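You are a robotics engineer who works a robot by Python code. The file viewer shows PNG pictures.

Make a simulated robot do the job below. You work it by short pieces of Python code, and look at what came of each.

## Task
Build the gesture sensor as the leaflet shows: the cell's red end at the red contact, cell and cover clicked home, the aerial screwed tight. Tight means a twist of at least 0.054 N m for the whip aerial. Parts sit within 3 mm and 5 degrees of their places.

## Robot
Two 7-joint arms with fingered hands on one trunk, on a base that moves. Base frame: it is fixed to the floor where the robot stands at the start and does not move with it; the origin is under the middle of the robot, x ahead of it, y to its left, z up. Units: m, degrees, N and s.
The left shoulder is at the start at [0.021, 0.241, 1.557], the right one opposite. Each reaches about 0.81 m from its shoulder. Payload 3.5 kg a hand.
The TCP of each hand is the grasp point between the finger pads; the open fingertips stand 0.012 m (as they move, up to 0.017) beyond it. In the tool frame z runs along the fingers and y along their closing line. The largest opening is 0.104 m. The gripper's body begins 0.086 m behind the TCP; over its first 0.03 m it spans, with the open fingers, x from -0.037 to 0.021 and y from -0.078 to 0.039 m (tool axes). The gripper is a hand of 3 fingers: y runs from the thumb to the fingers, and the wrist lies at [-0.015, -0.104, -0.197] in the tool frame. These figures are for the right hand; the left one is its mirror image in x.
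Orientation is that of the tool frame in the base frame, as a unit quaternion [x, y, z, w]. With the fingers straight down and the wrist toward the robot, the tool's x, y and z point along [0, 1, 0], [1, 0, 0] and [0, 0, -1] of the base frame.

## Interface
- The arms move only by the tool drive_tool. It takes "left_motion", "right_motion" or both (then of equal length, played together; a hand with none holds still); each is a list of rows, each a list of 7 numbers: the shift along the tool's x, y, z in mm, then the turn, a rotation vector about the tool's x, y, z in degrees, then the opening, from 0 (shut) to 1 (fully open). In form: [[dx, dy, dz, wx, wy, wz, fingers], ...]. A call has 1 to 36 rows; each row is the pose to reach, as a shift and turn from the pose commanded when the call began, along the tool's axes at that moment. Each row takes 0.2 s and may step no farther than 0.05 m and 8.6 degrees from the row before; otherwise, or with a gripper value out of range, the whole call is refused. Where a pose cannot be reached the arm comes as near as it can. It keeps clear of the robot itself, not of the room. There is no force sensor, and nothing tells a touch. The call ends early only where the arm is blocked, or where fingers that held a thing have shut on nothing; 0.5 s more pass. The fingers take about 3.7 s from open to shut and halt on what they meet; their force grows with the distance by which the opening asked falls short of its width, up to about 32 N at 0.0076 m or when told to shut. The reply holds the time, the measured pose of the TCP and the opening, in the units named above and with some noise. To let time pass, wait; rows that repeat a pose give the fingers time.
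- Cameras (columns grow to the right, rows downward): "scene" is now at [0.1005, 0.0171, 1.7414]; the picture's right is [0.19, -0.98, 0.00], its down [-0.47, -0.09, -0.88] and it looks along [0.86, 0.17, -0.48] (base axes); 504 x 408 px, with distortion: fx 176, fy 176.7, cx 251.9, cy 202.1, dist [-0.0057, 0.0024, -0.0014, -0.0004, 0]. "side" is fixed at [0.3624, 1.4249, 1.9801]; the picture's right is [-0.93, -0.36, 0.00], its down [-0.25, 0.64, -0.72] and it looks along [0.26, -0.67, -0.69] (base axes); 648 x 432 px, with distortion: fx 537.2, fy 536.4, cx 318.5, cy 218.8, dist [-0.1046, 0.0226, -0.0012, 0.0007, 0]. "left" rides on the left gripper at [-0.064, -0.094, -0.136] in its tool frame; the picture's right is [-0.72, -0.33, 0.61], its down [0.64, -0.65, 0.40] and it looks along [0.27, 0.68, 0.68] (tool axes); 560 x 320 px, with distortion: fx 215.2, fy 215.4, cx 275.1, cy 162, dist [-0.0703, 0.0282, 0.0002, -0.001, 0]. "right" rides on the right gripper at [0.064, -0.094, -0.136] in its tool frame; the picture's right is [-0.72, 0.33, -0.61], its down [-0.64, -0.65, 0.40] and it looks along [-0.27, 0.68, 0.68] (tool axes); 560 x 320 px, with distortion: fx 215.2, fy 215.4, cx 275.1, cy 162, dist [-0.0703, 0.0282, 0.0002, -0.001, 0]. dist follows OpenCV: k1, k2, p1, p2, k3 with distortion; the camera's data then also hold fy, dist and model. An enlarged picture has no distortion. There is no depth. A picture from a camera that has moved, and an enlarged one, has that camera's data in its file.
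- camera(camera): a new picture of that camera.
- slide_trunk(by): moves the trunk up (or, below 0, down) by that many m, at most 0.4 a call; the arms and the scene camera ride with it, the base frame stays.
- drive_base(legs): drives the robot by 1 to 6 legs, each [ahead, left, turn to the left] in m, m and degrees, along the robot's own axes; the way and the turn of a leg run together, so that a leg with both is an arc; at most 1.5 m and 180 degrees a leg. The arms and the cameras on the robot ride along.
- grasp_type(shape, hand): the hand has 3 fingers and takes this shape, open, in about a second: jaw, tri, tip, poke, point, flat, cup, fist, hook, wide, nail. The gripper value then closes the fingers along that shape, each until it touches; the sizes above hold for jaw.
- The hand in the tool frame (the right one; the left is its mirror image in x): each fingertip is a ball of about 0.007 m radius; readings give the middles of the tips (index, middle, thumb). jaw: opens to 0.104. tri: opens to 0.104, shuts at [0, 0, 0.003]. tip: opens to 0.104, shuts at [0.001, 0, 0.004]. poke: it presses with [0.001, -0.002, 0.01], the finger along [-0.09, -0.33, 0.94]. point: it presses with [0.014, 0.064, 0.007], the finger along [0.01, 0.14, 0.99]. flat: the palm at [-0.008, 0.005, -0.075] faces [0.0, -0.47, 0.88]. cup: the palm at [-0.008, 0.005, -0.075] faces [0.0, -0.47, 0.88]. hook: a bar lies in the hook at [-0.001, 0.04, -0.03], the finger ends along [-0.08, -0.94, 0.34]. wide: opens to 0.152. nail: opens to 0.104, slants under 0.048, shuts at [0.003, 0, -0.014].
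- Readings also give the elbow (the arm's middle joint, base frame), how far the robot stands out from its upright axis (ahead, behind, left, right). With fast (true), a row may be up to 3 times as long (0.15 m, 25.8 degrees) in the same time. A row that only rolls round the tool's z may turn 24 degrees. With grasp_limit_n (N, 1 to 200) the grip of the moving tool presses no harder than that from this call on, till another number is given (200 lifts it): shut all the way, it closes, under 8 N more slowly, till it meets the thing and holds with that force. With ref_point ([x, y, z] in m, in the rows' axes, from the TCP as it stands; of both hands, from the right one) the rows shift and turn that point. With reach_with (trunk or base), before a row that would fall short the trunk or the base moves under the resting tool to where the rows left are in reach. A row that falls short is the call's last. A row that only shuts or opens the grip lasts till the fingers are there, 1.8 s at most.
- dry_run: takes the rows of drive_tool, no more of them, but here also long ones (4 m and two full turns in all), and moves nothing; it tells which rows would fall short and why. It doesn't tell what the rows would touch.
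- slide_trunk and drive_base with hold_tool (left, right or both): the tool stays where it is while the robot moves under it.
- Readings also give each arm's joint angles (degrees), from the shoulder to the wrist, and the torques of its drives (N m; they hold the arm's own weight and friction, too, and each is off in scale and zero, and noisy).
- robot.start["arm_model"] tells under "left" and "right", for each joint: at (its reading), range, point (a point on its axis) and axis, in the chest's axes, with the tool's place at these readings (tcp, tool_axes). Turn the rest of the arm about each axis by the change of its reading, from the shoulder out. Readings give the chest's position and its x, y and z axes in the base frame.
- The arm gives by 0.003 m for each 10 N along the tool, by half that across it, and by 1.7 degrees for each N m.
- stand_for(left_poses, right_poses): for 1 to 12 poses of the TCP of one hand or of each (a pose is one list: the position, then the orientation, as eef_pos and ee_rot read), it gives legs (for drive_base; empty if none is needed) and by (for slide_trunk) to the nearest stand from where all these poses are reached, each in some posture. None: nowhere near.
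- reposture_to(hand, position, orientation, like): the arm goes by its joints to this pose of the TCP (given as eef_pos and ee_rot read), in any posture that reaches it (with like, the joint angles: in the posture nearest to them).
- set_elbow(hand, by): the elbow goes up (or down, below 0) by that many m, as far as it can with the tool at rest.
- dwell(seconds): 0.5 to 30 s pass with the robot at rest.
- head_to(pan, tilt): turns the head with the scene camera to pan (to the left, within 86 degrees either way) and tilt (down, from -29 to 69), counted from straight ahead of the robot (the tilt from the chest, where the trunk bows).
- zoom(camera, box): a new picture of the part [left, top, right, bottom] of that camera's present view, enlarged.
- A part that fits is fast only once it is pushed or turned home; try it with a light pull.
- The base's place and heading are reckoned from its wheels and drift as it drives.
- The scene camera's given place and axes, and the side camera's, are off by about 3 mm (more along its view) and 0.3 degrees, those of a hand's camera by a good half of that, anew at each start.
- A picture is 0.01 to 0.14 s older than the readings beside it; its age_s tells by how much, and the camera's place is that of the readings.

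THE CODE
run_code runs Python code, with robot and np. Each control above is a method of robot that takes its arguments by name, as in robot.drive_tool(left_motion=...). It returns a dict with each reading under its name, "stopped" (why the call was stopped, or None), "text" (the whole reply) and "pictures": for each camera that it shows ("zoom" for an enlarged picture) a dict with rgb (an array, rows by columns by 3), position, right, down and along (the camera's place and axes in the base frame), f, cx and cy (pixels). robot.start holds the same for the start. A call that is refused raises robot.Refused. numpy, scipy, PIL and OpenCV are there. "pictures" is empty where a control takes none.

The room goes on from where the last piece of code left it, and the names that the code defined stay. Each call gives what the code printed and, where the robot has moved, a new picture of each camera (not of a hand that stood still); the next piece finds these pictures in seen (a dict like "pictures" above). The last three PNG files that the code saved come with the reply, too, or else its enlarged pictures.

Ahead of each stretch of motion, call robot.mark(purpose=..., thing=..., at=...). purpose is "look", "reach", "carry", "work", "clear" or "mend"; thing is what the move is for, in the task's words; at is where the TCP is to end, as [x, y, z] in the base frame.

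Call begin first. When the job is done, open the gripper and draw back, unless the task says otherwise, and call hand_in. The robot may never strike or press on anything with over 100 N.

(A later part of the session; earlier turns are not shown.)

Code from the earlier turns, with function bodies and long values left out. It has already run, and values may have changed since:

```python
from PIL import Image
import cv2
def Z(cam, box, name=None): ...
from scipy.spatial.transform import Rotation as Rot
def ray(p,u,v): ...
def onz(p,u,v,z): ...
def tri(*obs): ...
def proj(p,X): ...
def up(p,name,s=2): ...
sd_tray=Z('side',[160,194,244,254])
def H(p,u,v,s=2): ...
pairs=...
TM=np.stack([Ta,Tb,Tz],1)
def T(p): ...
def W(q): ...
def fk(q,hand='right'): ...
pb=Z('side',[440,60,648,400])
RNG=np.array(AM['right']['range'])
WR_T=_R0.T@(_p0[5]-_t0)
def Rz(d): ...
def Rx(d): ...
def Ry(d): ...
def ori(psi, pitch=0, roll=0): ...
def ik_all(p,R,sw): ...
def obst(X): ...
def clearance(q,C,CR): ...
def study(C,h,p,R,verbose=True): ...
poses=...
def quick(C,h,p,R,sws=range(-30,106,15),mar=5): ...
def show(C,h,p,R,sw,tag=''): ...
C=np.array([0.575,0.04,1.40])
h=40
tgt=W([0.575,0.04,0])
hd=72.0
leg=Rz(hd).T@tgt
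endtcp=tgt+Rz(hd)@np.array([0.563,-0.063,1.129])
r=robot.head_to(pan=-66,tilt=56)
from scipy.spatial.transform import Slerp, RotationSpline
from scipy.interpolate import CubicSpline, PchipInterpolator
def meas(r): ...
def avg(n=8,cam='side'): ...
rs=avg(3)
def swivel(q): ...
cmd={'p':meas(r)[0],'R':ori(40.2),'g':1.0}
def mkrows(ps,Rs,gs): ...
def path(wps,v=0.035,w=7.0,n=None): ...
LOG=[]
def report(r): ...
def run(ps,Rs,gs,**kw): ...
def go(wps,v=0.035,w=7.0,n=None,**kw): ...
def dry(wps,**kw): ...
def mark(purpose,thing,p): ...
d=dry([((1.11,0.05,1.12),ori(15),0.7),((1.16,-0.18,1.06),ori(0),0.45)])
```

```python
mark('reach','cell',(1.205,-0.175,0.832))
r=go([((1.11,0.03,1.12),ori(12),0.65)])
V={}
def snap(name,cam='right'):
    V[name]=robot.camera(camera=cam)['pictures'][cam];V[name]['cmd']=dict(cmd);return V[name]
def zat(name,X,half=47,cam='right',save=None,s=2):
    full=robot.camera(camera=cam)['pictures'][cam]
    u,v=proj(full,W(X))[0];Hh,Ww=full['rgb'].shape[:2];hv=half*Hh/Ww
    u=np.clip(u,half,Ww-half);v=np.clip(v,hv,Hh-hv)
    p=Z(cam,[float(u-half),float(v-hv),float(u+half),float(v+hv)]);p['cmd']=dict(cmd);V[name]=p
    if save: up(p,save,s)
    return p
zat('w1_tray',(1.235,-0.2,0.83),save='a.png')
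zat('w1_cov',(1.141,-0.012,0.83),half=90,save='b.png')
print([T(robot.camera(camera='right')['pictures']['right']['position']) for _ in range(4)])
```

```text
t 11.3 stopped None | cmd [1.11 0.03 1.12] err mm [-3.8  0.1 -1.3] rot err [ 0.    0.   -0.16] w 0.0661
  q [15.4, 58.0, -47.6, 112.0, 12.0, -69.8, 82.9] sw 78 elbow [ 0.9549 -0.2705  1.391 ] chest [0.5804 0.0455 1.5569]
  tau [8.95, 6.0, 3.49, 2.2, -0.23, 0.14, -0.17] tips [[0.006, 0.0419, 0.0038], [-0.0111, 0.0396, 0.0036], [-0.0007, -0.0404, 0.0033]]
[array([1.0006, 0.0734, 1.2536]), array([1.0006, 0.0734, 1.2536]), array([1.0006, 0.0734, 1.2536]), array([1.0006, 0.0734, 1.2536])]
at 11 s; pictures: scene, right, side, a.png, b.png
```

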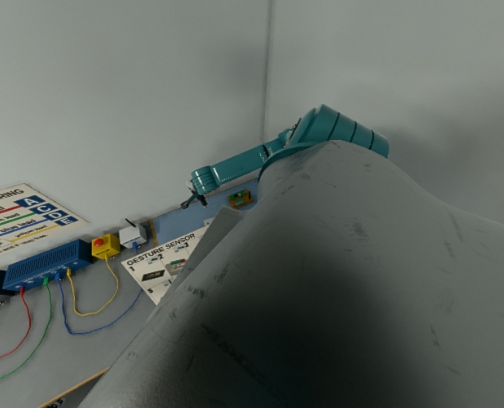

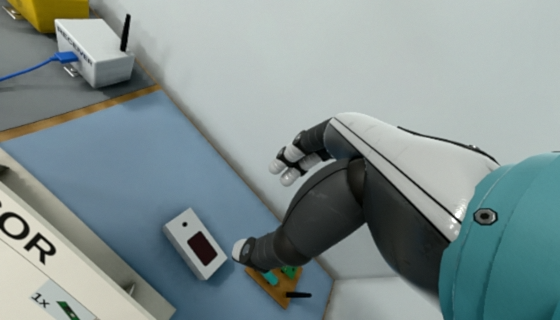

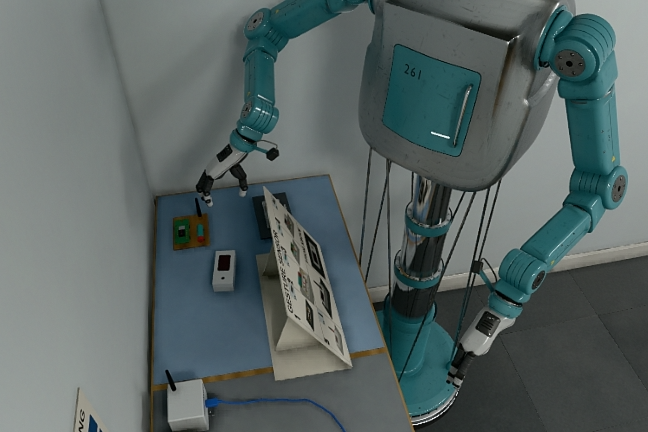

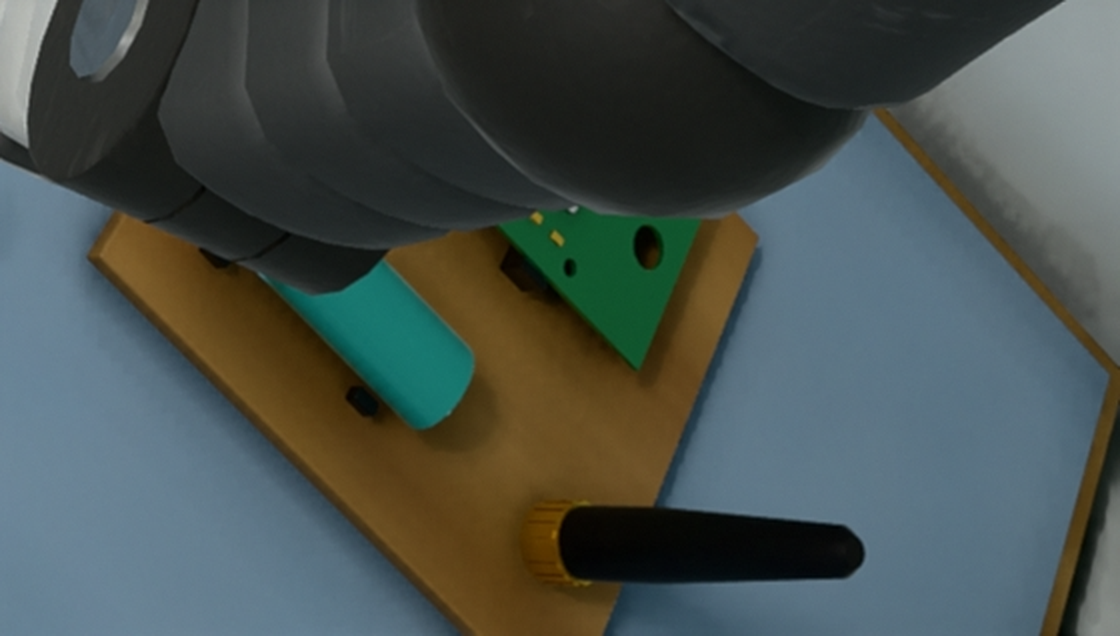

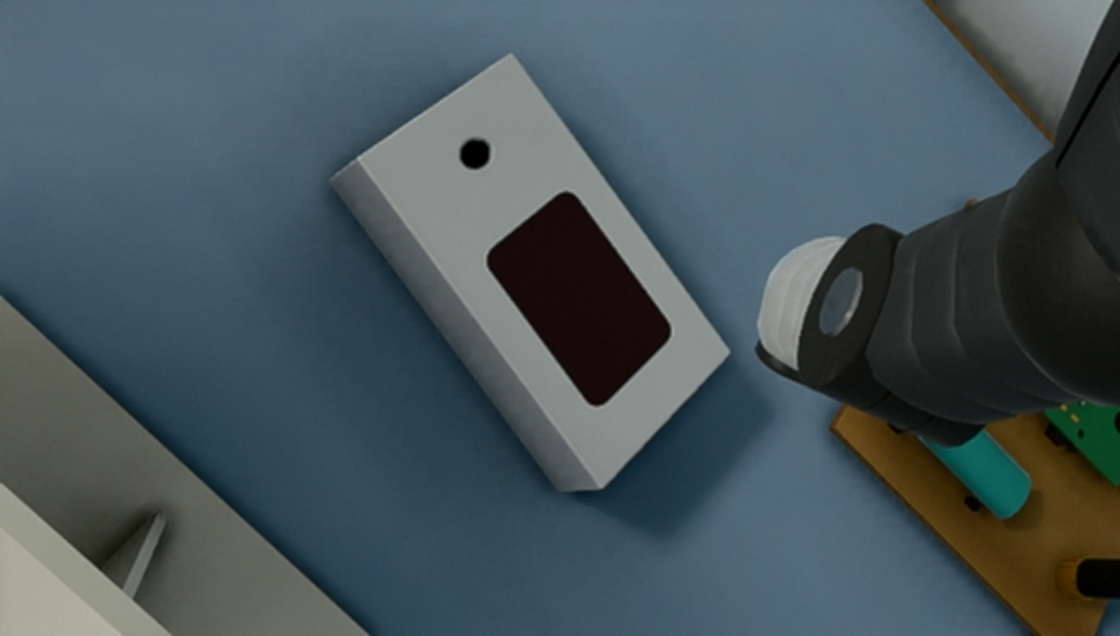

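```python
def jac(q):
    p,R,pts,axs=fk(q)
    return p,R,np.vstack([np.cross(axs,p-pts).T,axs.T])
def simik(q,ps,Rs,C,h,wts=np.ones(7),sub=2,qrest=None,k=0):
    CR=Rz(h);q=np.array(q,float);out=[]
    for pt,Rt in zip(ps,Rs):
        pc=CR.T@(pt-C);Rc=CR.T@Rt
        for it in range(4):
            p,R,J=jac(q);U,_,Vt=np.linalg.svd(R);R=U@Vt
            e=np.r_[pc-p,Rot.from_matrix(Rc@R.T).as_rotvec()]
            Wi=np.diag(1/wts);Jp=Wi@J.T@np.linalg.inv(J@Wi@J.T+1e-7*np.eye(6))
            dq=Jp@e
            if qrest is not None and it==0: dq+=(np.eye(7)-Jp@J)@np.radians(qrest-q)*k
            q=q+np.degrees(dq)
        out.append(q.copy())
    return np.array(out)
CH=np.array([0.580,0.0455,1.557]);HD=39.95
sv=dict(cmd);cmd.update(p=np.array([1.0529,0.3582,1.1304]),R=ori(40.2),g=1.0)
ps,Rs,gs=path([((1.11,0.03,1.12),ori(12),0.65)]);cmd.update(sv)
qs=simik([47.4,9.0,-61.3,64.6,15.0,-62.5,53.8],ps,Rs,CH,HD);print(qs[-1],swivel(qs[-1]))
ps,Rs,gs=path([((1.19,-0.175,1.06),ori(0),0.4)])
qs=simik(r['right_joint angles'],ps,Rs,CH,HD)
for q in qs: print(np.round(q),round(swivel(q)),clearance(q,CH,Rz(HD)))
pw=V['w1_tray']
print([T(onz(*H(pw,*uv),0.825)) for uv in ((648,246),(570,267),(638,368))])
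pw=V['w1_cov']
print([T(onz(*H(pw,*uv),0.838)) for uv in ((512,55),(358,158),(600,488),(730,352),(475,153))], T(onz(*H(pw,160,513),0.808)))
```

```text
[ 15.8709  58.2115 -47.6627 111.5473  12.7373 -69.4908  82.3313] 78.73720066932766
[ 15.  59. -47. 111.  13. -68.  83.] 81 [0.0832 0.1801 0.1069]
[ 13.  62. -47. 110.  13. -65.  85.] 84 [0.0726 0.1723 0.1063]
[ 10.  65. -46. 108.  13. -60.  87.] 90 [0.0592 0.1606 0.1066]
[  7.  68. -45. 105.  13. -56.  89.] 96 [0.0485 0.149  0.1086]
[  5.  71. -45. 102.  14. -51.  92.] 102 [0.0403 0.1375 0.1145]
[  3.  72. -44.  98.  14. -46.  94.] 107 [0.0345 0.1259 0.1271]
[  1.  74. -44.  94.  14. -41.  95.] 111 [0.0305 0.1144 0.1342]
[ -0.  74. -44.  91.  14. -38.  96.] 114 [0.0288 0.1068 0.137 ]
[ -1.  74. -44.  89.  14. -36.  96.] 115 [0.0282 0.103  0.1391]
[array([ 1.264 , -0.2161,  0.825 ]), array([ 1.247 , -0.2011,  0.825 ]), array([ 1.243 , -0.2263,  0.825 ])]
[array([1.1787, 0.061 , 0.838 ]), array([1.1249, 0.0681, 0.838 ]), array([ 1.11  , -0.0529,  0.838 ]), array([ 1.1645, -0.0597,  0.838 ]), array([1.1496, 0.0457, 0.838 ])] [1.0403 0.0303 0.808 ]
at 11 s; pictures: none, as the robot has not moved
```

```python
OFF=np.array([0.003,0.019,0.0])
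_obst0=obst
def obst(X): return _obst0(np.atleast_2d(X)-OFF)
def simjob(q,C,segs,verbose=True):
    sv=dict(cmd);C=np.array(C,float);res=[]
    try:
        for name,wps in segs:
            if name=='trunk':
                C[2]+=wps;cmd['p']=cmd['p']+[0,0,wps];continue
            ps,Rs,gs=path(wps);qs=simik(q,ps,Rs,C,HD);q=qs[-1];cmd.update(p=ps[-1],R=Rs[-1],g=gs[-1])
            cl=np.min([clearance(x,C,Rz(HD)) for x in qs],0);m=np.minimum(qs-RNG[:,0],RNG[:,1]-qs).min(0)
            if verbose: print('%-12s n%2d'%(name,len(ps)),np.round(q).astype(int),'sw %3.0f'%swivel(q),'clr',np.round(cl,3),'margin %.0f j%d'%(m.min(),m.argmin()+1))
    finally: cmd.update(sv)
    return q
CELL=np.array([1.208,-0.157,0.829]);FIX=np.array([0.980,-0.203,0.83]);BRD=np.array([1.264,-0.172,0.828]);COV=np.array([1.141,-0.02,0.827]);AER=np.array([1.207,-0.23,0.86]);STUD=np.array([0.98,-0.249,0.89])
dz=lambda z:np.array([0,0,z])
job=[('w2',[((1.19,-0.157,1.07),ori(0),None)]),('trunk',-0.13),('cell',[(CELL,None,None)]),
('turn',[(CELL+dz(.04),None,None),((1.12,-0.17,0.885),ori(45),None),((1.03,-0.18,0.885),ori(125),None),(FIX+dz(.05),ori(180),None)]),('place',[(FIX,None,None)]),
('back',[(FIX+dz(.05),None,None),((1.03,-0.18,0.885),ori(125),None),((1.14,-0.15,0.885),ori(45),None),(BRD+dz(.04),ori(0),None)]),('board',[(BRD,None,None)]),
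('bcarry',[(BRD+dz(.03),None,None),((1.2,-0.14,0.89),None,None),(FIX+dz(.06),None,None),(FIX+dz(0.012),None,None)]),
('tocov',[(FIX+dz(.06),None,None),((1.14,-0.15,0.88),ori(-7,8,20),None),(COV+dz(.04),None,None),(COV,None,None)]),
('covturn',[(COV+dz(.03),None,None),((1.11,-0.13,0.89),ori(20,8,20),None),((1.04,-0.16,0.895),ori(100,8,20),None),(FIX+[0,0.025,.06],ori(180,8,20),None)]),('covplace',[(FIX+[0,.025,.01],None,None)]),
('toaer',[(FIX+[0,0.025,.06],None,None),((1.04,-0.17,0.90),ori(110),None),((1.14,-0.17,0.91),ori(40),None),(AER+dz(.05),ori(0),None),(AER,None,None)]),
('aer',[(AER+dz(.05),None,None),(STUD+dz(.03),ori(30),None),(STUD,None,None)]),('screw',[(None,ori(-80),None)]),('back',[(None,ori(30),None)]),('screw',[(None,ori(-80),None)])]
CR=Rz(HD)
for sw in (20,30,40):
    q=ik_all(CR.T@(cmd['p']-CH),CR.T@cmd['R'],sw)[0]
    print('SW',sw,'elbow',CH+CR@fk(q)[2][3]);simjob(q,CH,job)
```

```text
SW 20 elbow [ 0.8026 -0.1858  1.2647]
w2           n 8 [-12  27  22  92  14 -55  26] sw  40 clr [0.083 0.106 0.106] margin 33 j4
cell         n 6 [  0  25  16  57  13 -32  21] sw  38 clr [0.086 0.088 0.067] margin 48 j2
turn         n29 [  -8   58  -26   78   84  -83 -146] sw  96 clr [-0.012  0.088  0.085] margin 26 j7
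place        n 3 [  -2   50  -29   63   79  -81 -154] sw  92 clr [0.032 0.237 0.116] margin 18 j7
back         n30 [  8  37   3  50  24 -32  23] sw  51 clr [0.    0.032 0.091] margin 20 j7
board        n 3 [ 19  34  -2  27  33 -19  11] sw  49 clr [0.121 0.032 0.114] margin 25 j4
bcarry       n14 [-44  15  16 100  -7 -30  49] sw  76 clr [0.012 0.032 0.022] margin 16 j1
tocov        n14 [ -4  24  -1  70  16 -34  54] sw  43 clr [-0.002  0.152  0.021] margin 16 j1
covturn      n30 [   6   57  -44   86   71  -87 -115] sw  92 clr [-0.004  0.152  0.024] margin 28 j6
covplace     n 3 [   8   49  -47   73   67  -83 -121] sw  90 clr [0.061 0.263 0.027] margin 29 j6
toaer        n31 [ 24  67 -85  63 175  18 -53] sw 137 clr [-0.021  0.089  0.027] margin -18 j5
aer          n11 [  1  83 -93 100 119  45 -25] sw -177 clr [-0.017  0.089  0.12 ] margin -18 j5
screw        n18 [  9  71 -74 106 214  80  -3] sw 127 clr [-0.013  0.312  0.055] margin -50 j5
back         n18 [  2  83 -93 100 119  45 -25] sw -177 clr [-0.014  0.316  0.055] margin -48 j5
screw        n18 [  9  71 -74 106 214  80  -3] sw 127 clr [-0.013  0.312  0.055] margin -50 j5
SW 30 elbow [ 0.8268 -0.2134  1.2773]
w2           n 8 [-15  34  16  92  16 -53  35] sw  51 clr [0.056 0.106 0.106] margin 33 j4
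cell         n 6 [ -1  30   7  57  13 -31  31] sw  48 clr [0.06  0.088 0.067] margin 52 j1
turn         n29 [-5503 -1655 -6130  3678 -5372 -3557 50375] sw -155 clr [-0.297  0.088  0.085] margin -51902 j7
place        n 3 [-5516 -1653 -6124  3663 -5370 -3553 50377] sw -152 clr [0.1   0.237 0.095] margin -50205 j7
back         n30 [-5516 -1668 -6096  3650 -5237 -3586 50405] sw 175 clr [0.065 0.032 0.091] margin -50238 j7
board        n 3 [-5535 -1662 -6074  3627 -5253 -3595 50412] sw 166 clr [0.164 0.032 0.129] margin -50240 j7
bcarry       n14 [-5524 -1666 -6106  3700 -5234 -3528 50406] sw -149 clr [0.133 0.032 0.022] margin -50240 j7
tocov        n14 [-5515 -1656 -6099  3670 -5235 -3568 50428] sw 171 clr [0.119 0.152 0.022] margin -50260 j7
covturn      n30 [-5499 -1640 -6132  3686 -5383 -3570 50409] sw -158 clr [0.091 0.152 0.024] margin -50279 j7
covplace     n 3 [-5510 -1639 -6129  3673 -5382 -3566 50410] sw -156 clr [0.179 0.263 0.017] margin -50238 j7
toaer        n31 [-5522 -1681 -6084  3663 -5244 -3577 50396] sw 169 clr [0.046 0.089 0.022] margin -50242 j7
aer          n11 [-5523 -1694 -6100  3700 -5276 -3543 50385] sw -159 clr [-0.005  0.089  0.12 ] margin -50220 j7
screw        n18 [-5526 -1688 -6070  3707 -5178 -3531 50411] sw 147 clr [0.031 0.311 0.055] margin -50239 j7
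back         n18 [-5523 -1694 -6100  3700 -5276 -3543 50385] sw -159 clr [0.029 0.312 0.055] margin -50239 j7
screw        n18 [-5526 -1688 -6070  3707 -5178 -3531 50411] sw 147 clr [0.03  0.311 0.055] margin -50239 j7
SW 40 elbow [ 0.8531 -0.2365  1.2944]
w2           n 8 [-17  42   9  92  17 -51  46] sw  63 clr [0.033 0.106 0.106] margin 33 j4
cell         n 6 [ -1  34  -1  57  13 -29  40] sw  58 clr [0.037 0.088 0.067] margin 50 j1
turn         n29 [  50   68 -116   78  -58   54   26] sw 142 clr [-0.008  0.088  0.085] margin 31 j3
place        n 3 [  42   59 -114   63  -51   53   18] sw 147 clr [0.077 0.237 0.116] margin 31 j3
back         n30 [  8  43 -12  50  28 -29  36] sw  67 clr [0.01  0.032 0.091] margin 30 j3
board        n 3 [ 20  38 -18  27  38 -17  22] sw  65 clr [0.105 0.032 0.121] margin 25 j4
bcarry       n14 [-46  26   6 100 -18 -33  73] sw  92 clr [-0.025  0.032  0.022] margin 13 j1
tocov        n14 [ -2  33 -15  70  15 -32  71] sw  59 clr [-0.031  0.152  0.022] margin 13 j1
covturn      n30 [  80   42 -165   86  -45   37   52] sw 167 clr [0.004 0.152 0.025] margin -18 j3
covplace     n 3 [  67   39 -157   73  -41   38   47] sw 168 clr [0.179 0.252 0.027] margin -16 j3
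toaer        n31 [  37   67 -105   63  168   19  -36] sw 147 clr [0.016 0.089 0.027] margin -16 j3
aer          n11 [  23   82 -117  100  120   47  -23] sw -173 clr [-0.015  0.089  0.12 ] margin -12 j5
screw        n18 [ 28  72 -98 106 217  76   3] sw 135 clr [-0.004  0.312  0.055] margin -53 j5
back         n18 [  23   82 -117  100  120   47  -23] sw -173 clr [-0.005  0.316  0.055] margin -51 j5
screw        n18 [ 28  72 -98 106 217  76   3] sw 135 clr [-0.004  0.312  0.055] margin -53 j5
at 11 s; pictures: none, as the robot has not moved
```

```python
def wturn(w0,w1,psi0,psi1,pitch=0,roll=0,k=6,g=None,skip0=False):
    out=[]
    for t in np.linspace(0,1,k+1)[1 if skip0 else 0:]:
        R=ori(psi0+(psi1-psi0)*t,pitch,roll);out.append((np.array(w0)*(1-t)+np.array(w1)*t-R@WR_T,R,g))
    return out
def tturn(p0,p1,a0,a1,k=6,g=None,bulge=np.zeros(3)):
    a0=np.array(a0,float);a1=np.array(a1,float)
    w0=np.array(p0)+ori(*a0)@WR_T;w1=np.array(p1)+ori(*a1)@WR_T;out=[]
    for t in np.linspace(0,1,k+1):
        R=ori(*(a0+(a1-a0)*t));out.append((w0*(1-t)+w1*t-R@WR_T+np.array(bulge)*np.sin(np.pi*t),R,g))
    return out
bl=[0.01,0.02,0]
job=[('w2',[((1.19,-0.157,1.07),ori(0),None)]),('trunk',-0.13),('cell',[(CELL,None,None)]),
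('turn',tturn(CELL+dz(.04),FIX+dz(.045),(0,0,0),(180,0,0),bulge=bl)),('place',[(FIX,None,None)]),
('back',tturn(FIX+dz(.045),BRD+dz(.04),(180,0,0),(0,0,0),bulge=bl)),('board',[(BRD,None,None)]),
('bcarry',[(BRD+dz(.03),None,None),((1.2,-0.14,0.89),None,None),(FIX+dz(.05),None,None),(FIX+dz(0.012),None,None)]),
('tocov',[(FIX+dz(.05),None,None),((1.14,-0.15,0.88),ori(-7,8,20),None),(COV+dz(.04),None,None),(COV,None,None)]),
('covturn',[(COV+dz(.03),None,None)]+tturn((1.16,-0.1,0.88),FIX+[0,0.025,.05],(0,8,20),(180,8,20),bulge=bl)),('covplace',[(FIX+[0,.025,.01],None,None)]),
('toaer',tturn(FIX+[0,0.025,.05],AER+[0,0.04,.02],(180,8,20),(0,0,0),bulge=bl)+[(AER,None,None)]),
('aer',[(AER+dz(.05),None,None),(STUD+dz(.03),ori(20),None),(STUD,None,None)]),('screw',[(None,ori(-80),None)]),('back',[(None,ori(20),None)]),('screw',[(None,ori(-80),None)])]
for sw in (-10,0,10):
    q=ik_all(CR.T@(cmd['p']-CH),CR.T@cmd['R'],sw)[0]
    print('SW',sw,'elbow',CH+CR@fk(q)[2][3],q);simjob(q,CH,job)
```

```text
SW -10 elbow [ 0.7489 -0.0839  1.257 ] [ -0.0632  -8.2686  21.5991 111.551  -10.3429 -71.3308   3.6038]
w2           n 8 [ -1   9  41  92   8 -60   0] sw  10 clr [0.174 0.106 0.106] margin 16 j2
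cell         n 6 [  7  14  39  57   9 -34  -4] sw  10 clr [0.174 0.088 0.067] margin 32 j2
turn         n29 [ -12   49  -10   76   72  -92 -149] sw  81 clr [0.034 0.088 0.014] margin 23 j6
place        n 3 [  -6   43  -15   63   68  -89 -156] sw  78 clr [0.041 0.237 0.116] margin 16 j7
back         n29 [ 12  25  29  50  15 -37   1] sw  21 clr [0.034 0.032 0.029] margin 18 j7
board        n 3 [ 20  28  25  27  21 -23  -7] sw  20 clr [0.161 0.032 0.095] margin 25 j4
bcarry       n13 [-37  -2  32 100  12 -31   9] sw  51 clr [0.103 0.032 0.026] margin 20 j2
tocov        n13 [  0   7  24  70  15 -39  24] sw  11 clr [0.087 0.152 0.012] margin 20 j2
covturn      n32 [  -1   49  -29   84   61  -94 -120] sw  79 clr [ 0.061  0.132 -0.019] margin 21 j6
covplace     n 3 [   2   44  -32   73   58  -90 -125] sw  77 clr [0.066 0.263 0.028] margin 22 j6
toaer        n31 [ -5  26  31  63  25 -37   1] sw  36 clr [ 0.06   0.089 -0.014] margin 21 j6
aer          n11 [-51  14  31 103  48 -28 -17] sw  82 clr [0.007 0.089 0.113] margin 12 j1
screw        n17 [ 10 -28  76 106 -47 -58  56] sw -34 clr [0.019 0.312 0.055] margin -5 j2
back         n17 [-50  12  33 103  49 -30 -21] sw  79 clr [0.019 0.316 0.055] margin -6 j2
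screw        n17 [ 12 -28  78 106 -47 -57  55] sw -36 clr [0.028 0.312 0.055] margin -6 j2
SW 0 elbow [ 0.763  -0.12    1.2544] [ -2.5933  -0.7124  15.35   111.551   -7.8848 -72.6868  12.4731]
w2           n 8 [ -5  15  35  92  10 -59   8] sw  20 clr [0.142 0.106 0.106] margin 23 j2
cell         n 6 [  4  17  31  57  11 -34   4] sw  19 clr [0.144 0.088 0.067] margin 38 j2
turn         n29 [ -11   52  -16   76   77  -88 -148] sw  87 clr [0.03  0.088 0.014] margin 24 j7
place        n 3 [  -4   46  -21   63   73  -86 -155] sw  84 clr [0.037 0.237 0.116] margin 17 j7
back         n29 [ 10  29  19  50  19 -35  10] sw  32 clr [0.029 0.032 0.029] margin 20 j7
board        n 3 [ 19  30  15  27  26 -21   0] sw  31 clr [0.145 0.032 0.103] margin 25 j4
bcarry       n13 [-40   4  25 100   5 -30  24] sw  60 clr [0.067 0.032 0.026] margin 22 j1
tocov        n13 [ -2  14  14  70  16 -37  36] sw  24 clr [0.049 0.152 0.016] margin 22 j1
covturn      n32 [   2   53  -37   84   66  -90 -118] sw  86 clr [ 0.059  0.132 -0.019] margin 25 j6
covplace     n 3 [   5   47  -40   73   63  -86 -123] sw  84 clr [0.065 0.263 0.028] margin 26 j6
toaer        n31 [ -9  32  20  63  27 -33  13] sw  50 clr [ 0.058  0.089 -0.014] margin 25 j6
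aer          n11 [-56  24  24 103  38 -21   3] sw  96 clr [-0.027  0.089  0.113] margin 6 j1
screw        n17 [  2 -25  66 106 -45 -64  63] sw -24 clr [-0.013  0.312  0.055] margin -3 j2
back         n17 [-55  21  26 103  41 -23  -3] sw  92 clr [-0.014  0.316  0.055] margin -3 j2
screw        n17 [  4 -26  69 106 -45 -62  61] sw -27 clr [-0.005  0.312  0.055] margin -4 j2
SW 10 elbow [ 0.7811 -0.1543  1.257 ] [ -4.3013   7.0687   9.3942 111.551   -5.2532 -73.6662  21.3401]
w2           n 8 [ -9  21  28  92  12 -57  17] sw  30 clr [0.112 0.106 0.106] margin 31 j2
cell         n 6 [  2  21  23  57  12 -33  13] sw  28 clr [0.114 0.088 0.067] margin 43 j2
turn         n29 [  -9   56  -23   76   82  -85 -147] sw  93 clr [0.028 0.088 0.014] margin 25 j7
place        n 3 [  -3   49  -27   63   77  -83 -154] sw  90 clr [0.034 0.237 0.116] margin 18 j7
back         n29 [  8  34   9  50  23 -33  18] sw  44 clr [0.027 0.032 0.029] margin 20 j7
board        n 3 [ 19  33   4  27  30 -20   7] sw  43 clr [0.129 0.032 0.11 ] margin 25 j4
bcarry       n13 [-43  11  19 100  -3 -30  40] sw  70 clr [0.033 0.032 0.026] margin 19 j1
tocov        n13 [ -4  21   4  70  16 -35  48] sw  37 clr [0.016 0.152 0.02 ] margin 19 j1
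covturn      n32 [   7   56  -46   84   71  -86 -116] sw  92 clr [ 0.048  0.132 -0.019] margin 29 j6
covplace     n 3 [   9   49  -48   73   68  -83 -121] sw  90 clr [0.065 0.263 0.028] margin 30 j6
toaer        n31 [-11  39   9  63  28 -30  26] sw  64 clr [ 0.049  0.089 -0.014] margin 29 j6
aer          n11 [-59  30  19 103  24 -17  23] sw 105 clr [-0.048  0.089  0.113] margin 2 j1
screw        n17 [ -7 -20  54 106 -41 -71  71] sw -12 clr [-0.034  0.312  0.055] margin 3 j2
back         n17 [-59  28  21 103  28 -18  17] sw 103 clr [-0.036  0.316  0.055] margin 3 j2
screw        n17 [ -4 -22  58 106 -42 -69  69] sw -15 clr [-0.029  0.312  0.055] margin 1 j2
at 11 s; pictures: none, as the robot has not moved
```

```python
W2=np.array([1.19,-0.157,1.08])
q1=ik_all(CR.T@(W2-CH),CR.T@ori(0),17)[0];q0=np.array(r['right_joint angles'])
print(q1)
for t in np.linspace(0,1,7):
    q=q0+(q1-q0)*t;p_,R_,_,_=fk(q);print(CH+CR@p_,clearance(q,CH,CR))
```

```text
[ -4.0993  13.2101  36.6997  93.5172   9.7026 -61.1056   5.7107]
[1.1071 0.0308 1.1195] [0.0698 0.19   0.1041]
[1.141  0.0626 1.1472] [0.0868 0.1585 0.1412]
[1.1756 0.066  1.168 ] [0.1021 0.1257 0.1749]
[1.2062 0.0411 1.1744] [0.1159 0.0959 0.1977]
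[ 1.2248 -0.0088  1.1616] [0.1283 0.0767 0.2023]
[ 1.2223 -0.0775  1.1289] [0.1397 0.0771 0.1863]
[ 1.1901 -0.157   1.0801] [0.1507 0.1059 0.1543]
at 11 s; pictures: none, as the robot has not moved
```

```python
def quat(R): return [float(x) for x in Rot.from_matrix(TM@R).as_quat()]
r=robot.reposture_to(hand='right',position=[float(x) for x in W(W2)],orientation=quat(ori(-0.8)),like=[float(x) for x in q1])
cmd.update(p=W2.copy(),R=ori(-0.8));report(r);LOG.append((dict(cmd),r))
snap('w2');zat('w2_tray',(1.235,-0.18,0.83),half=80,save='a.png')
if not r['stopped'] and np.linalg.norm(meas(r)[0]-W2)<0.01:
    r=robot.slide_trunk(by=-0.135);cmd['p']=cmd['p']+dz(-0.135);report(r);LOG.append((dict(cmd),r))
    print(r['left_eef_pos'],T(r['left_eef_pos']),r['trunk travel left (down, up)'])
    snap('w3');zat('w3_cell',CELL,half=70,save='b.png')
```

```text
t 14.2 stopped None | cmd [ 1.19  -0.157  1.08 ] err mm [ 0.3 -0.1 -1.3] rot err [0.1  0.05 0.23] w 0.0681
  q [-3.7, 13.0, 36.8, 93.4, 9.2, -61.2, 6.2] sw 16 elbow [ 0.8076 -0.1902  1.2676] chest [0.5805 0.0458 1.5569]
  tau [7.02, 6.22, 0.59, 3.79, 0.1, 0.63, -0.08] tips [[0.0057, 0.0411, 0.0042], [-0.0118, 0.0403, 0.0041], [0.0003, -0.0423, 0.0035]]
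t 16.4 stopped None | cmd [ 1.19  -0.157  0.945] err mm [ 0.  -0.9  0.8] rot err [ 0.16 -0.05  0.23] w 0.0681
  q [-5.6, 15.3, 34.5, 94.3, 10.7, -60.7, 9.8] sw 21 elbow [ 0.8099 -0.2045  1.1361] chest [0.5837 0.0481 1.4228]
  tau [6.46, 5.82, 0.64, 4.23, 0.14, 0.66, -0.12] tips [[0.0057, 0.0411, 0.0042], [-0.0118, 0.0403, 0.0041], [0.0003, -0.0423, 0.0035]]
[0.2851, 0.7864, 0.8948] [0.6585 0.5158 0.8948] [-0.516, 0.238]
at 16 s; pictures: scene, right, left, side, a.png, b.png
```

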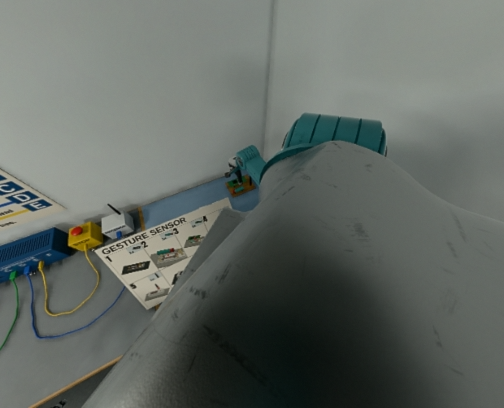

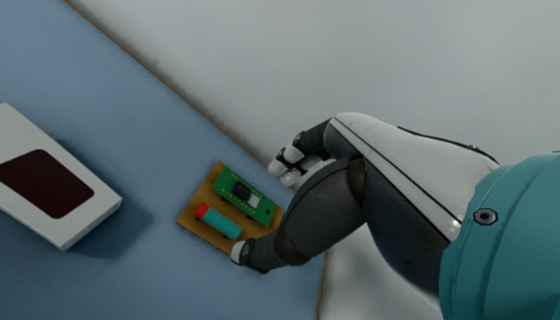

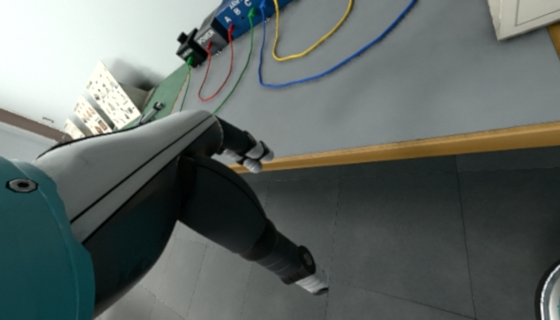

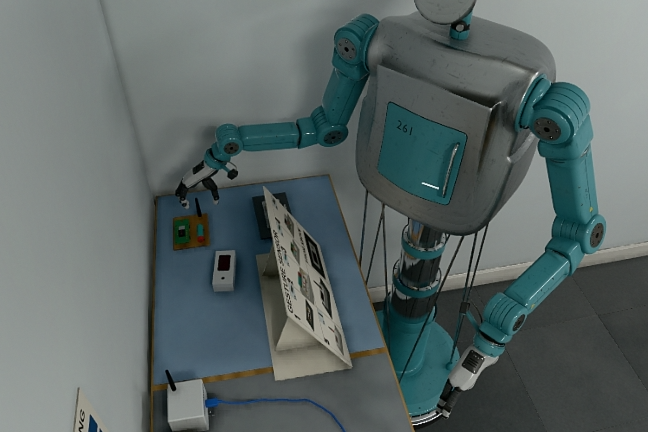

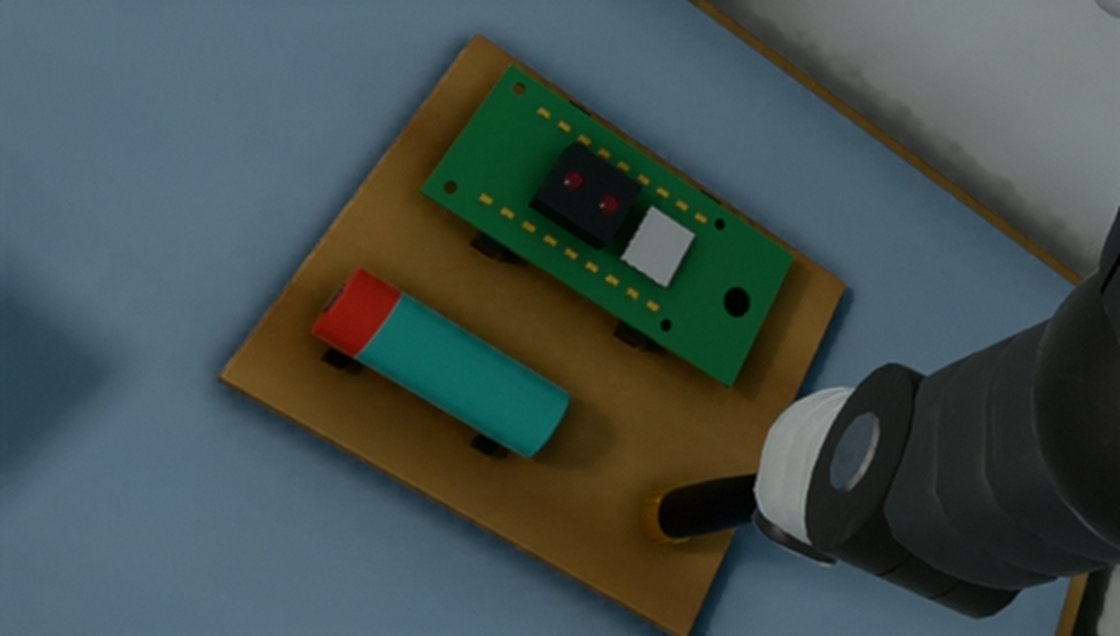

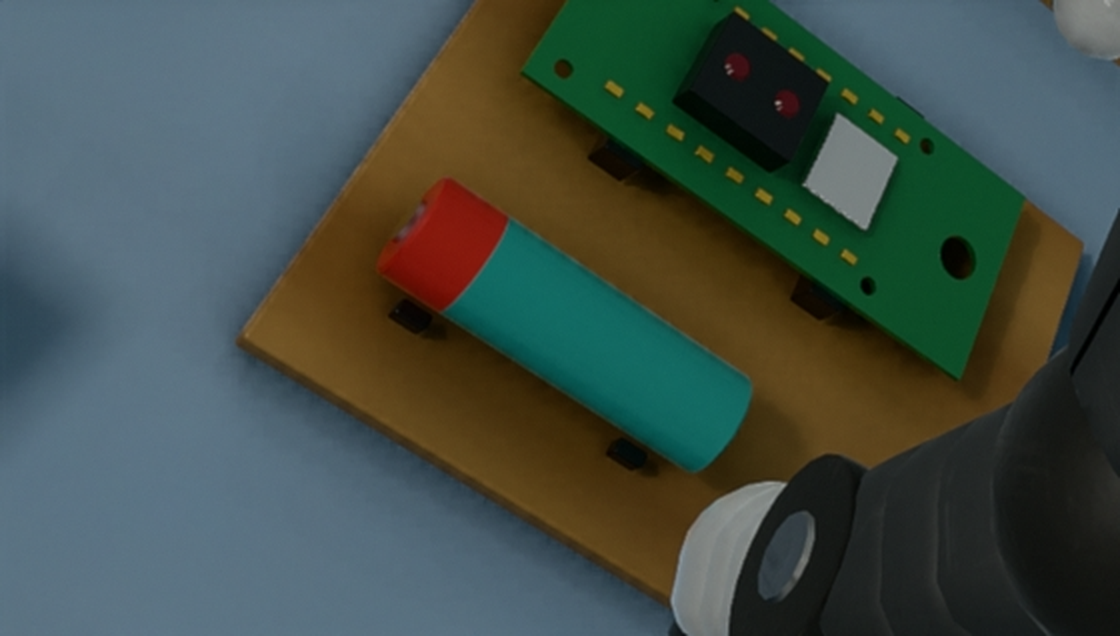

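```python
from scipy.optimize import least_squares
def projT(p,X): return proj(p,np.atleast_2d(X)@TM.T)
def px(uv,s=2): return (np.array(uv,float)+0.5)/s-0.5
names=['bighole','h_far_r','h_near_r','h_far_l','h_near_l','b_nl','b_nr','b_fr','b_fl']
Ps=np.array([T(onz(*H(sd_tray,*pairs[k][1]),0.825)) for k in names])
w2uv=[(737,301),(719.5,224),(665.5,325),(518.5,88.5),(450,187),(421,190),(732,386),(794,259),(511,65)]
w3uv=[(958,257),(927,146),(868,286.5),None,(563.5,68.5),(522,73),(959,377),(1026,201),None]
for z in (0.823,0.825,0.827):
    P2=np.array([T(onz(*H(V['w2_tray'],*uv),z)) for uv in w2uv])
    P3=np.array([T(onz(*H(V['w3_cell'],*uv),z)) if uv else [np.nan]*3 for uv in w3uv])
    print(z);print(np.c_[Ps[:,:2],P2[:,:2],P3[:,:2]])
zat('w3_board',BRD,half=62,save='a.png')
zat('w3_cell2',CELL,half=47,save='b.png')
```

```text
0.823
[[ 1.2616 -0.2348  1.2655 -0.2216  1.2646 -0.2204]
 [ 1.2783 -0.2186  1.2815 -0.2054  1.2807 -0.2043]
 [ 1.2444 -0.219   1.2481 -0.2064  1.2474 -0.2054]
 [ 1.2771 -0.1467  1.2795 -0.1346     nan     nan]
 [ 1.2431 -0.147   1.2462 -0.1356  1.2455 -0.1351]
 [ 1.238  -0.1417  1.2413 -0.1301  1.24   -0.1297]
 [ 1.2397 -0.2449  1.2445 -0.2324  1.2437 -0.2304]
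 [ 1.2835 -0.2446  1.2862 -0.2312  1.2854 -0.2298]
 [ 1.2817 -0.1415  1.2839 -0.129      nan     nan]]
0.825
[[ 1.2616 -0.2348  1.2646 -0.2209  1.2633 -0.2194]
 [ 1.2783 -0.2186  1.2806 -0.2048  1.2793 -0.2034]
 [ 1.2444 -0.219   1.2474 -0.2058  1.2463 -0.2045]
 [ 1.2771 -0.1467  1.2786 -0.1344     nan     nan]
 [ 1.2431 -0.147   1.2454 -0.1354  1.2443 -0.1348]
 [ 1.238  -0.1417  1.2406 -0.1299  1.2389 -0.1294]
 [ 1.2397 -0.2449  1.2437 -0.2316  1.2426 -0.2293]
 [ 1.2835 -0.2446  1.2853 -0.2305  1.284  -0.2288]
 [ 1.2817 -0.1415  1.2829 -0.1288     nan     nan]]
0.827
[[ 1.2616 -0.2348  1.2638 -0.2203  1.262  -0.2184]
 [ 1.2783 -0.2186  1.2796 -0.2042  1.2779 -0.2026]
 [ 1.2444 -0.219   1.2466 -0.2052  1.2451 -0.2036]
 [ 1.2771 -0.1467  1.2777 -0.1341     nan     nan]
 [ 1.2431 -0.147   1.2447 -0.1352  1.2432 -0.1344]
 [ 1.238  -0.1417  1.2398 -0.1297  1.2378 -0.1291]
 [ 1.2397 -0.2449  1.243  -0.2309  1.2415 -0.2283]
 [ 1.2835 -0.2446  1.2843 -0.2298  1.2825 -0.2277]
 [ 1.2817 -0.1415  1.282  -0.1286     nan     nan]]
at 16 s; pictures: a.png, b.png
```

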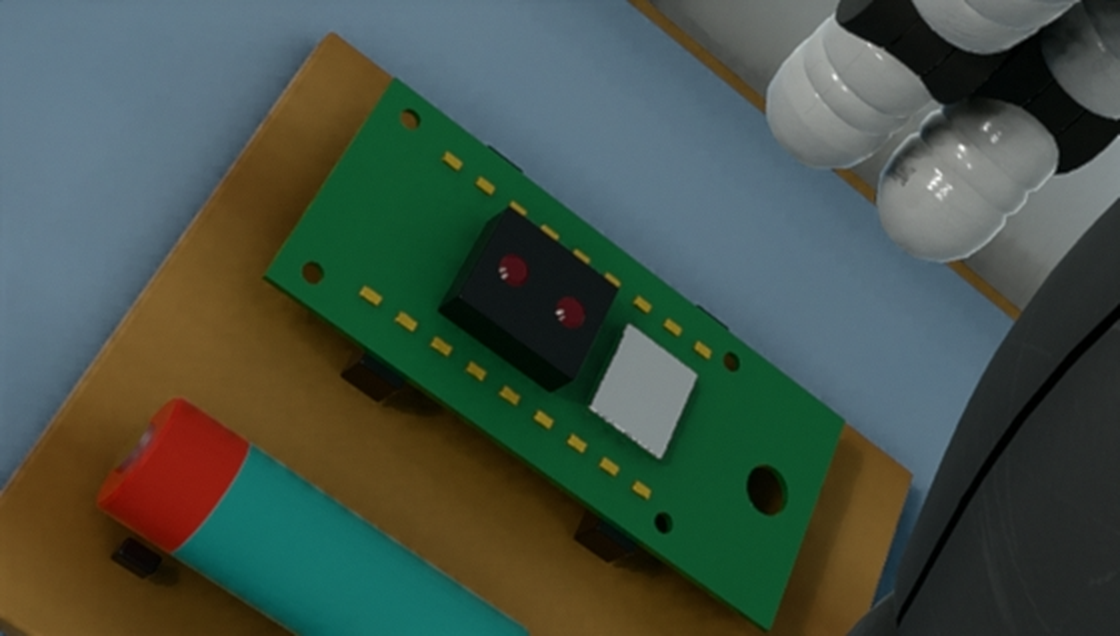

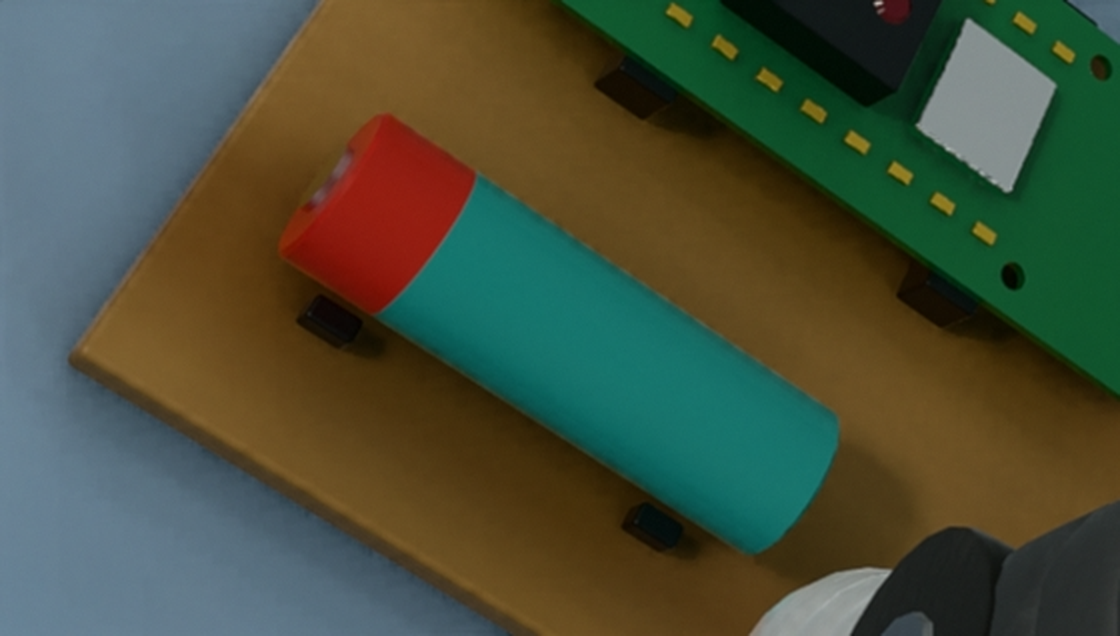

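```python
def cellmask(p,seed):
    rgb=cv2.GaussianBlur(p['rgb'],(3,3),0.6).astype(float);R,G,B=rgb[...,0],rgb[...,1],rgb[...,2]
    teal=(G>1.7*R)&(B>0.72*G)&(B<1.15*G)&(G>25);red=(R>2.3*G)&(R>40)
    m=(teal|red).astype(np.uint8);m=cv2.morphologyEx(m,cv2.MORPH_OPEN,np.ones((3,3),np.uint8));m=cv2.morphologyEx(m,cv2.MORPH_CLOSE,np.ones((7,7),np.uint8))
    n,l=cv2.connectedComponents(m);u,v=px(seed).astype(int);ys,xs=np.nonzero(l==l[v,u]);return np.c_[xs,ys].astype(float)
DIRS=np.array([[np.cos(t),np.sin(t)] for t in np.linspace(0,2*np.pi,120,endpoint=False)])
def cylpts(c,ax,rad,L,n=90,ch=0.0005):
    ax=ax/np.linalg.norm(ax);u=np.cross(ax,[0.1,0,1]);u/=np.linalg.norm(u);v=np.cross(ax,u);t=np.linspace(0,2*np.pi,n)[:,None]
    ring=np.cos(t)*u+np.sin(t)*v
    return np.vstack([c+s*ax*(L/2-a)+(rad-b)*ring for s in (1,-1) for a,b in ((ch,0),(0,ch))])
def shifted(p,d): q=dict(p);q['position']=np.array(p['position'])+W(d);return q
w3b=[(767,489),(731,361.5),(663,523),(409.5,118.5),(313,272),(264,277),(768,629),(846,424),(394,78)]
for z in (0.818,0.820,0.822):
    Ps=np.array([T(onz(*H(sd_tray,*pairs[k][1]),z)) for k in names])[:5]
    P2=np.array([T(onz(*H(V['w2_tray'],*uv),z)) for uv in w2uv])[:5];P3=np.array([T(onz(*H(V['w3_board'],*uv),z)) for uv in w3b])[:5]
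    print(z,[(np.round(P.mean(0)[:2],4),round(np.linalg.norm(P[1]+P[2]-P[3]-P[4])/2,5),round(np.linalg.norm(P[1]-P[2]+P[3]-P[4])/2,5)) for P in (Ps,P2,P3)])
z=0.820
Ps=np.array([T(onz(*H(sd_tray,*pairs[k][1]),z)) for k in names]);P2=np.array([T(onz(*H(V['w2_tray'],*uv),z)) for uv in w2uv]);P3=np.array([T(onz(*H(V['w3_board'],*uv),z)) for uv in w3b])
print(P3)
SOFF=(P3-Ps)[:5].mean(0);print('side offset',SOFF)
views=[(shifted(sd_tray,SOFF),cellmask(sd_tray,(620,520))),(shifted(V['w2_tray'],(P3-P2)[:5].mean(0)),cellmask(V['w2_tray'],(450,370))),(V['w3_cell2'],cellmask(V['w3_cell2'],(600,350)))]
def res(x):
    pts=cylpts(x[:3],Rz(x[3])@[0,1,0],x[4],x[5])
    return np.concatenate([((projT(p,pts)@DIRS.T).max(0)-(m@DIRS.T).max(0)-0.5) for p,m in views])
s=least_squares(res,np.r_[CELL,1,0.009,0.064],x_scale=[1e-3]*3+[1,1e-3,1e-3],loss='soft_l1');print(s.x,np.std(s.fun))
```

```text
0.818 [(array([ 1.2621, -0.2005]), np.float64(0.07241), np.float64(0.03412)), (array([ 1.2663, -0.1818]), np.float64(0.0717), np.float64(0.03381)), (array([ 1.2666, -0.1815]), np.float64(0.07158), np.float64(0.03378))]
0.82 [(array([ 1.2618, -0.1984]), np.float64(0.07229), np.float64(0.03406)), (array([ 1.2655, -0.1814]), np.float64(0.07134), np.float64(0.03364)), (array([ 1.2653, -0.1808]), np.float64(0.07103), np.float64(0.03353))]
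0.822 [(array([ 1.2614, -0.1964]), np.float64(0.07216), np.float64(0.034)), (array([ 1.2646, -0.1809]), np.float64(0.07098), np.float64(0.03347)), (array([ 1.264 , -0.1801]), np.float64(0.07049), np.float64(0.03327))]
[[ 1.2666 -0.2218  0.82  ]
 [ 1.2828 -0.2055  0.82  ]
 [ 1.2492 -0.2066  0.82  ]
 [ 1.2807 -0.1345  0.82  ]
 [ 1.2473 -0.1356  0.82  ]
 [ 1.2417 -0.1299  0.82  ]
 [ 1.2452 -0.232   0.82  ]
 [ 1.2879 -0.2314  0.82  ]
 [ 1.2851 -0.1285  0.82  ]]
side offset [ 0.0036  0.0177 -0.    ]
[ 1.2102 -0.1612  0.8184  1.5927  0.0091  0.0635] 1.2182551828654644
at 16 s; pictures: none, as the robot has not moved
```

```python
def camtool(p,r):
    """picture re-expressed in the tool frame (nominal mount)"""
    q=dict(p);q['position']=CAM_P.copy();q['right'],q['down'],q['along']=CAM_R.T.copy();return q
ests=[]
for pp,rr in ((robot.start['pictures']['right'],robot.start),(V['w1_tray'],LOG[0][1]),(V['w2'],LOG[1][1]),(V['w3'],LOG[2][1])):
    Rt=Rot.from_quat(rr['right_ee_rot']).as_matrix()
    ests.append((Rt.T@(pp['position']-np.array(rr['right_eef_pos'])),Rt.T@np.stack([pp['right'],pp['down'],pp['along']],1)))
    print(ests[-1][0],Rot.from_matrix(ests[-1][1]).as_rotvec(degrees=True))
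for _,rr in LOG:
    if rr['pictures'].get('right'):
        pp=rr['pictures']['right'];Rt=Rot.from_quat(rr['right_ee_rot']).as_matrix()
        print('same reply',Rt.T@(pp['position']-np.array(rr['right_eef_pos'])),Rot.from_matrix(Rt.T@np.stack([pp['right'],pp['down'],pp['along']],1)).as_rotvec(degrees=True))
CAM_P=np.mean([e[0] for e in ests],0);CAM_R=Rot.from_matrix([e[1] for e in ests]).mean().as_matrix()
def drawtips(p,tips,name,s=2,rad=0.007):
    q=camtool(p,None);im=cv2.resize(p['rgb'],None,fx=s,fy=s,interpolation=cv2.INTER_CUBIC)
    for t in tips:
        t=np.array(t);d=t-q['position'];d/=np.linalg.norm(d);u=np.cross(d,[1,0,0]);u/=np.linalg.norm(u);v=np.cross(d,u)
        a=np.linspace(0,6.283,50)[:,None];uv=(proj(q,t+rad*(np.cos(a)*u+np.sin(a)*v))+0.5)*s-0.5
        cv2.polylines(im,[np.round(uv*16).astype(np.int32)],True,(255,0,0),1,cv2.LINE_AA,4)
    Image.fromarray(im).save(name)
tf=Z('right',[236,142,330,196]);tt=Z('right',[196,226,290,280])
drawtips(tf,r['right_fingertips'],'a.png');drawtips(tt,r['right_fingertips'],'b.png')
```

```text
[ 0.0643 -0.0935 -0.1371] [-38.8687  47.8618 134.5011]
[ 0.0641 -0.0944 -0.1349] [-38.7747  48.1931 134.3269]
[ 0.0641 -0.0952 -0.1371] [-38.7832  47.8719 134.4196]
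[ 0.066  -0.0941 -0.1357] [-38.8812  47.786  134.3402]
at 16 s; pictures: a.png, b.png
```

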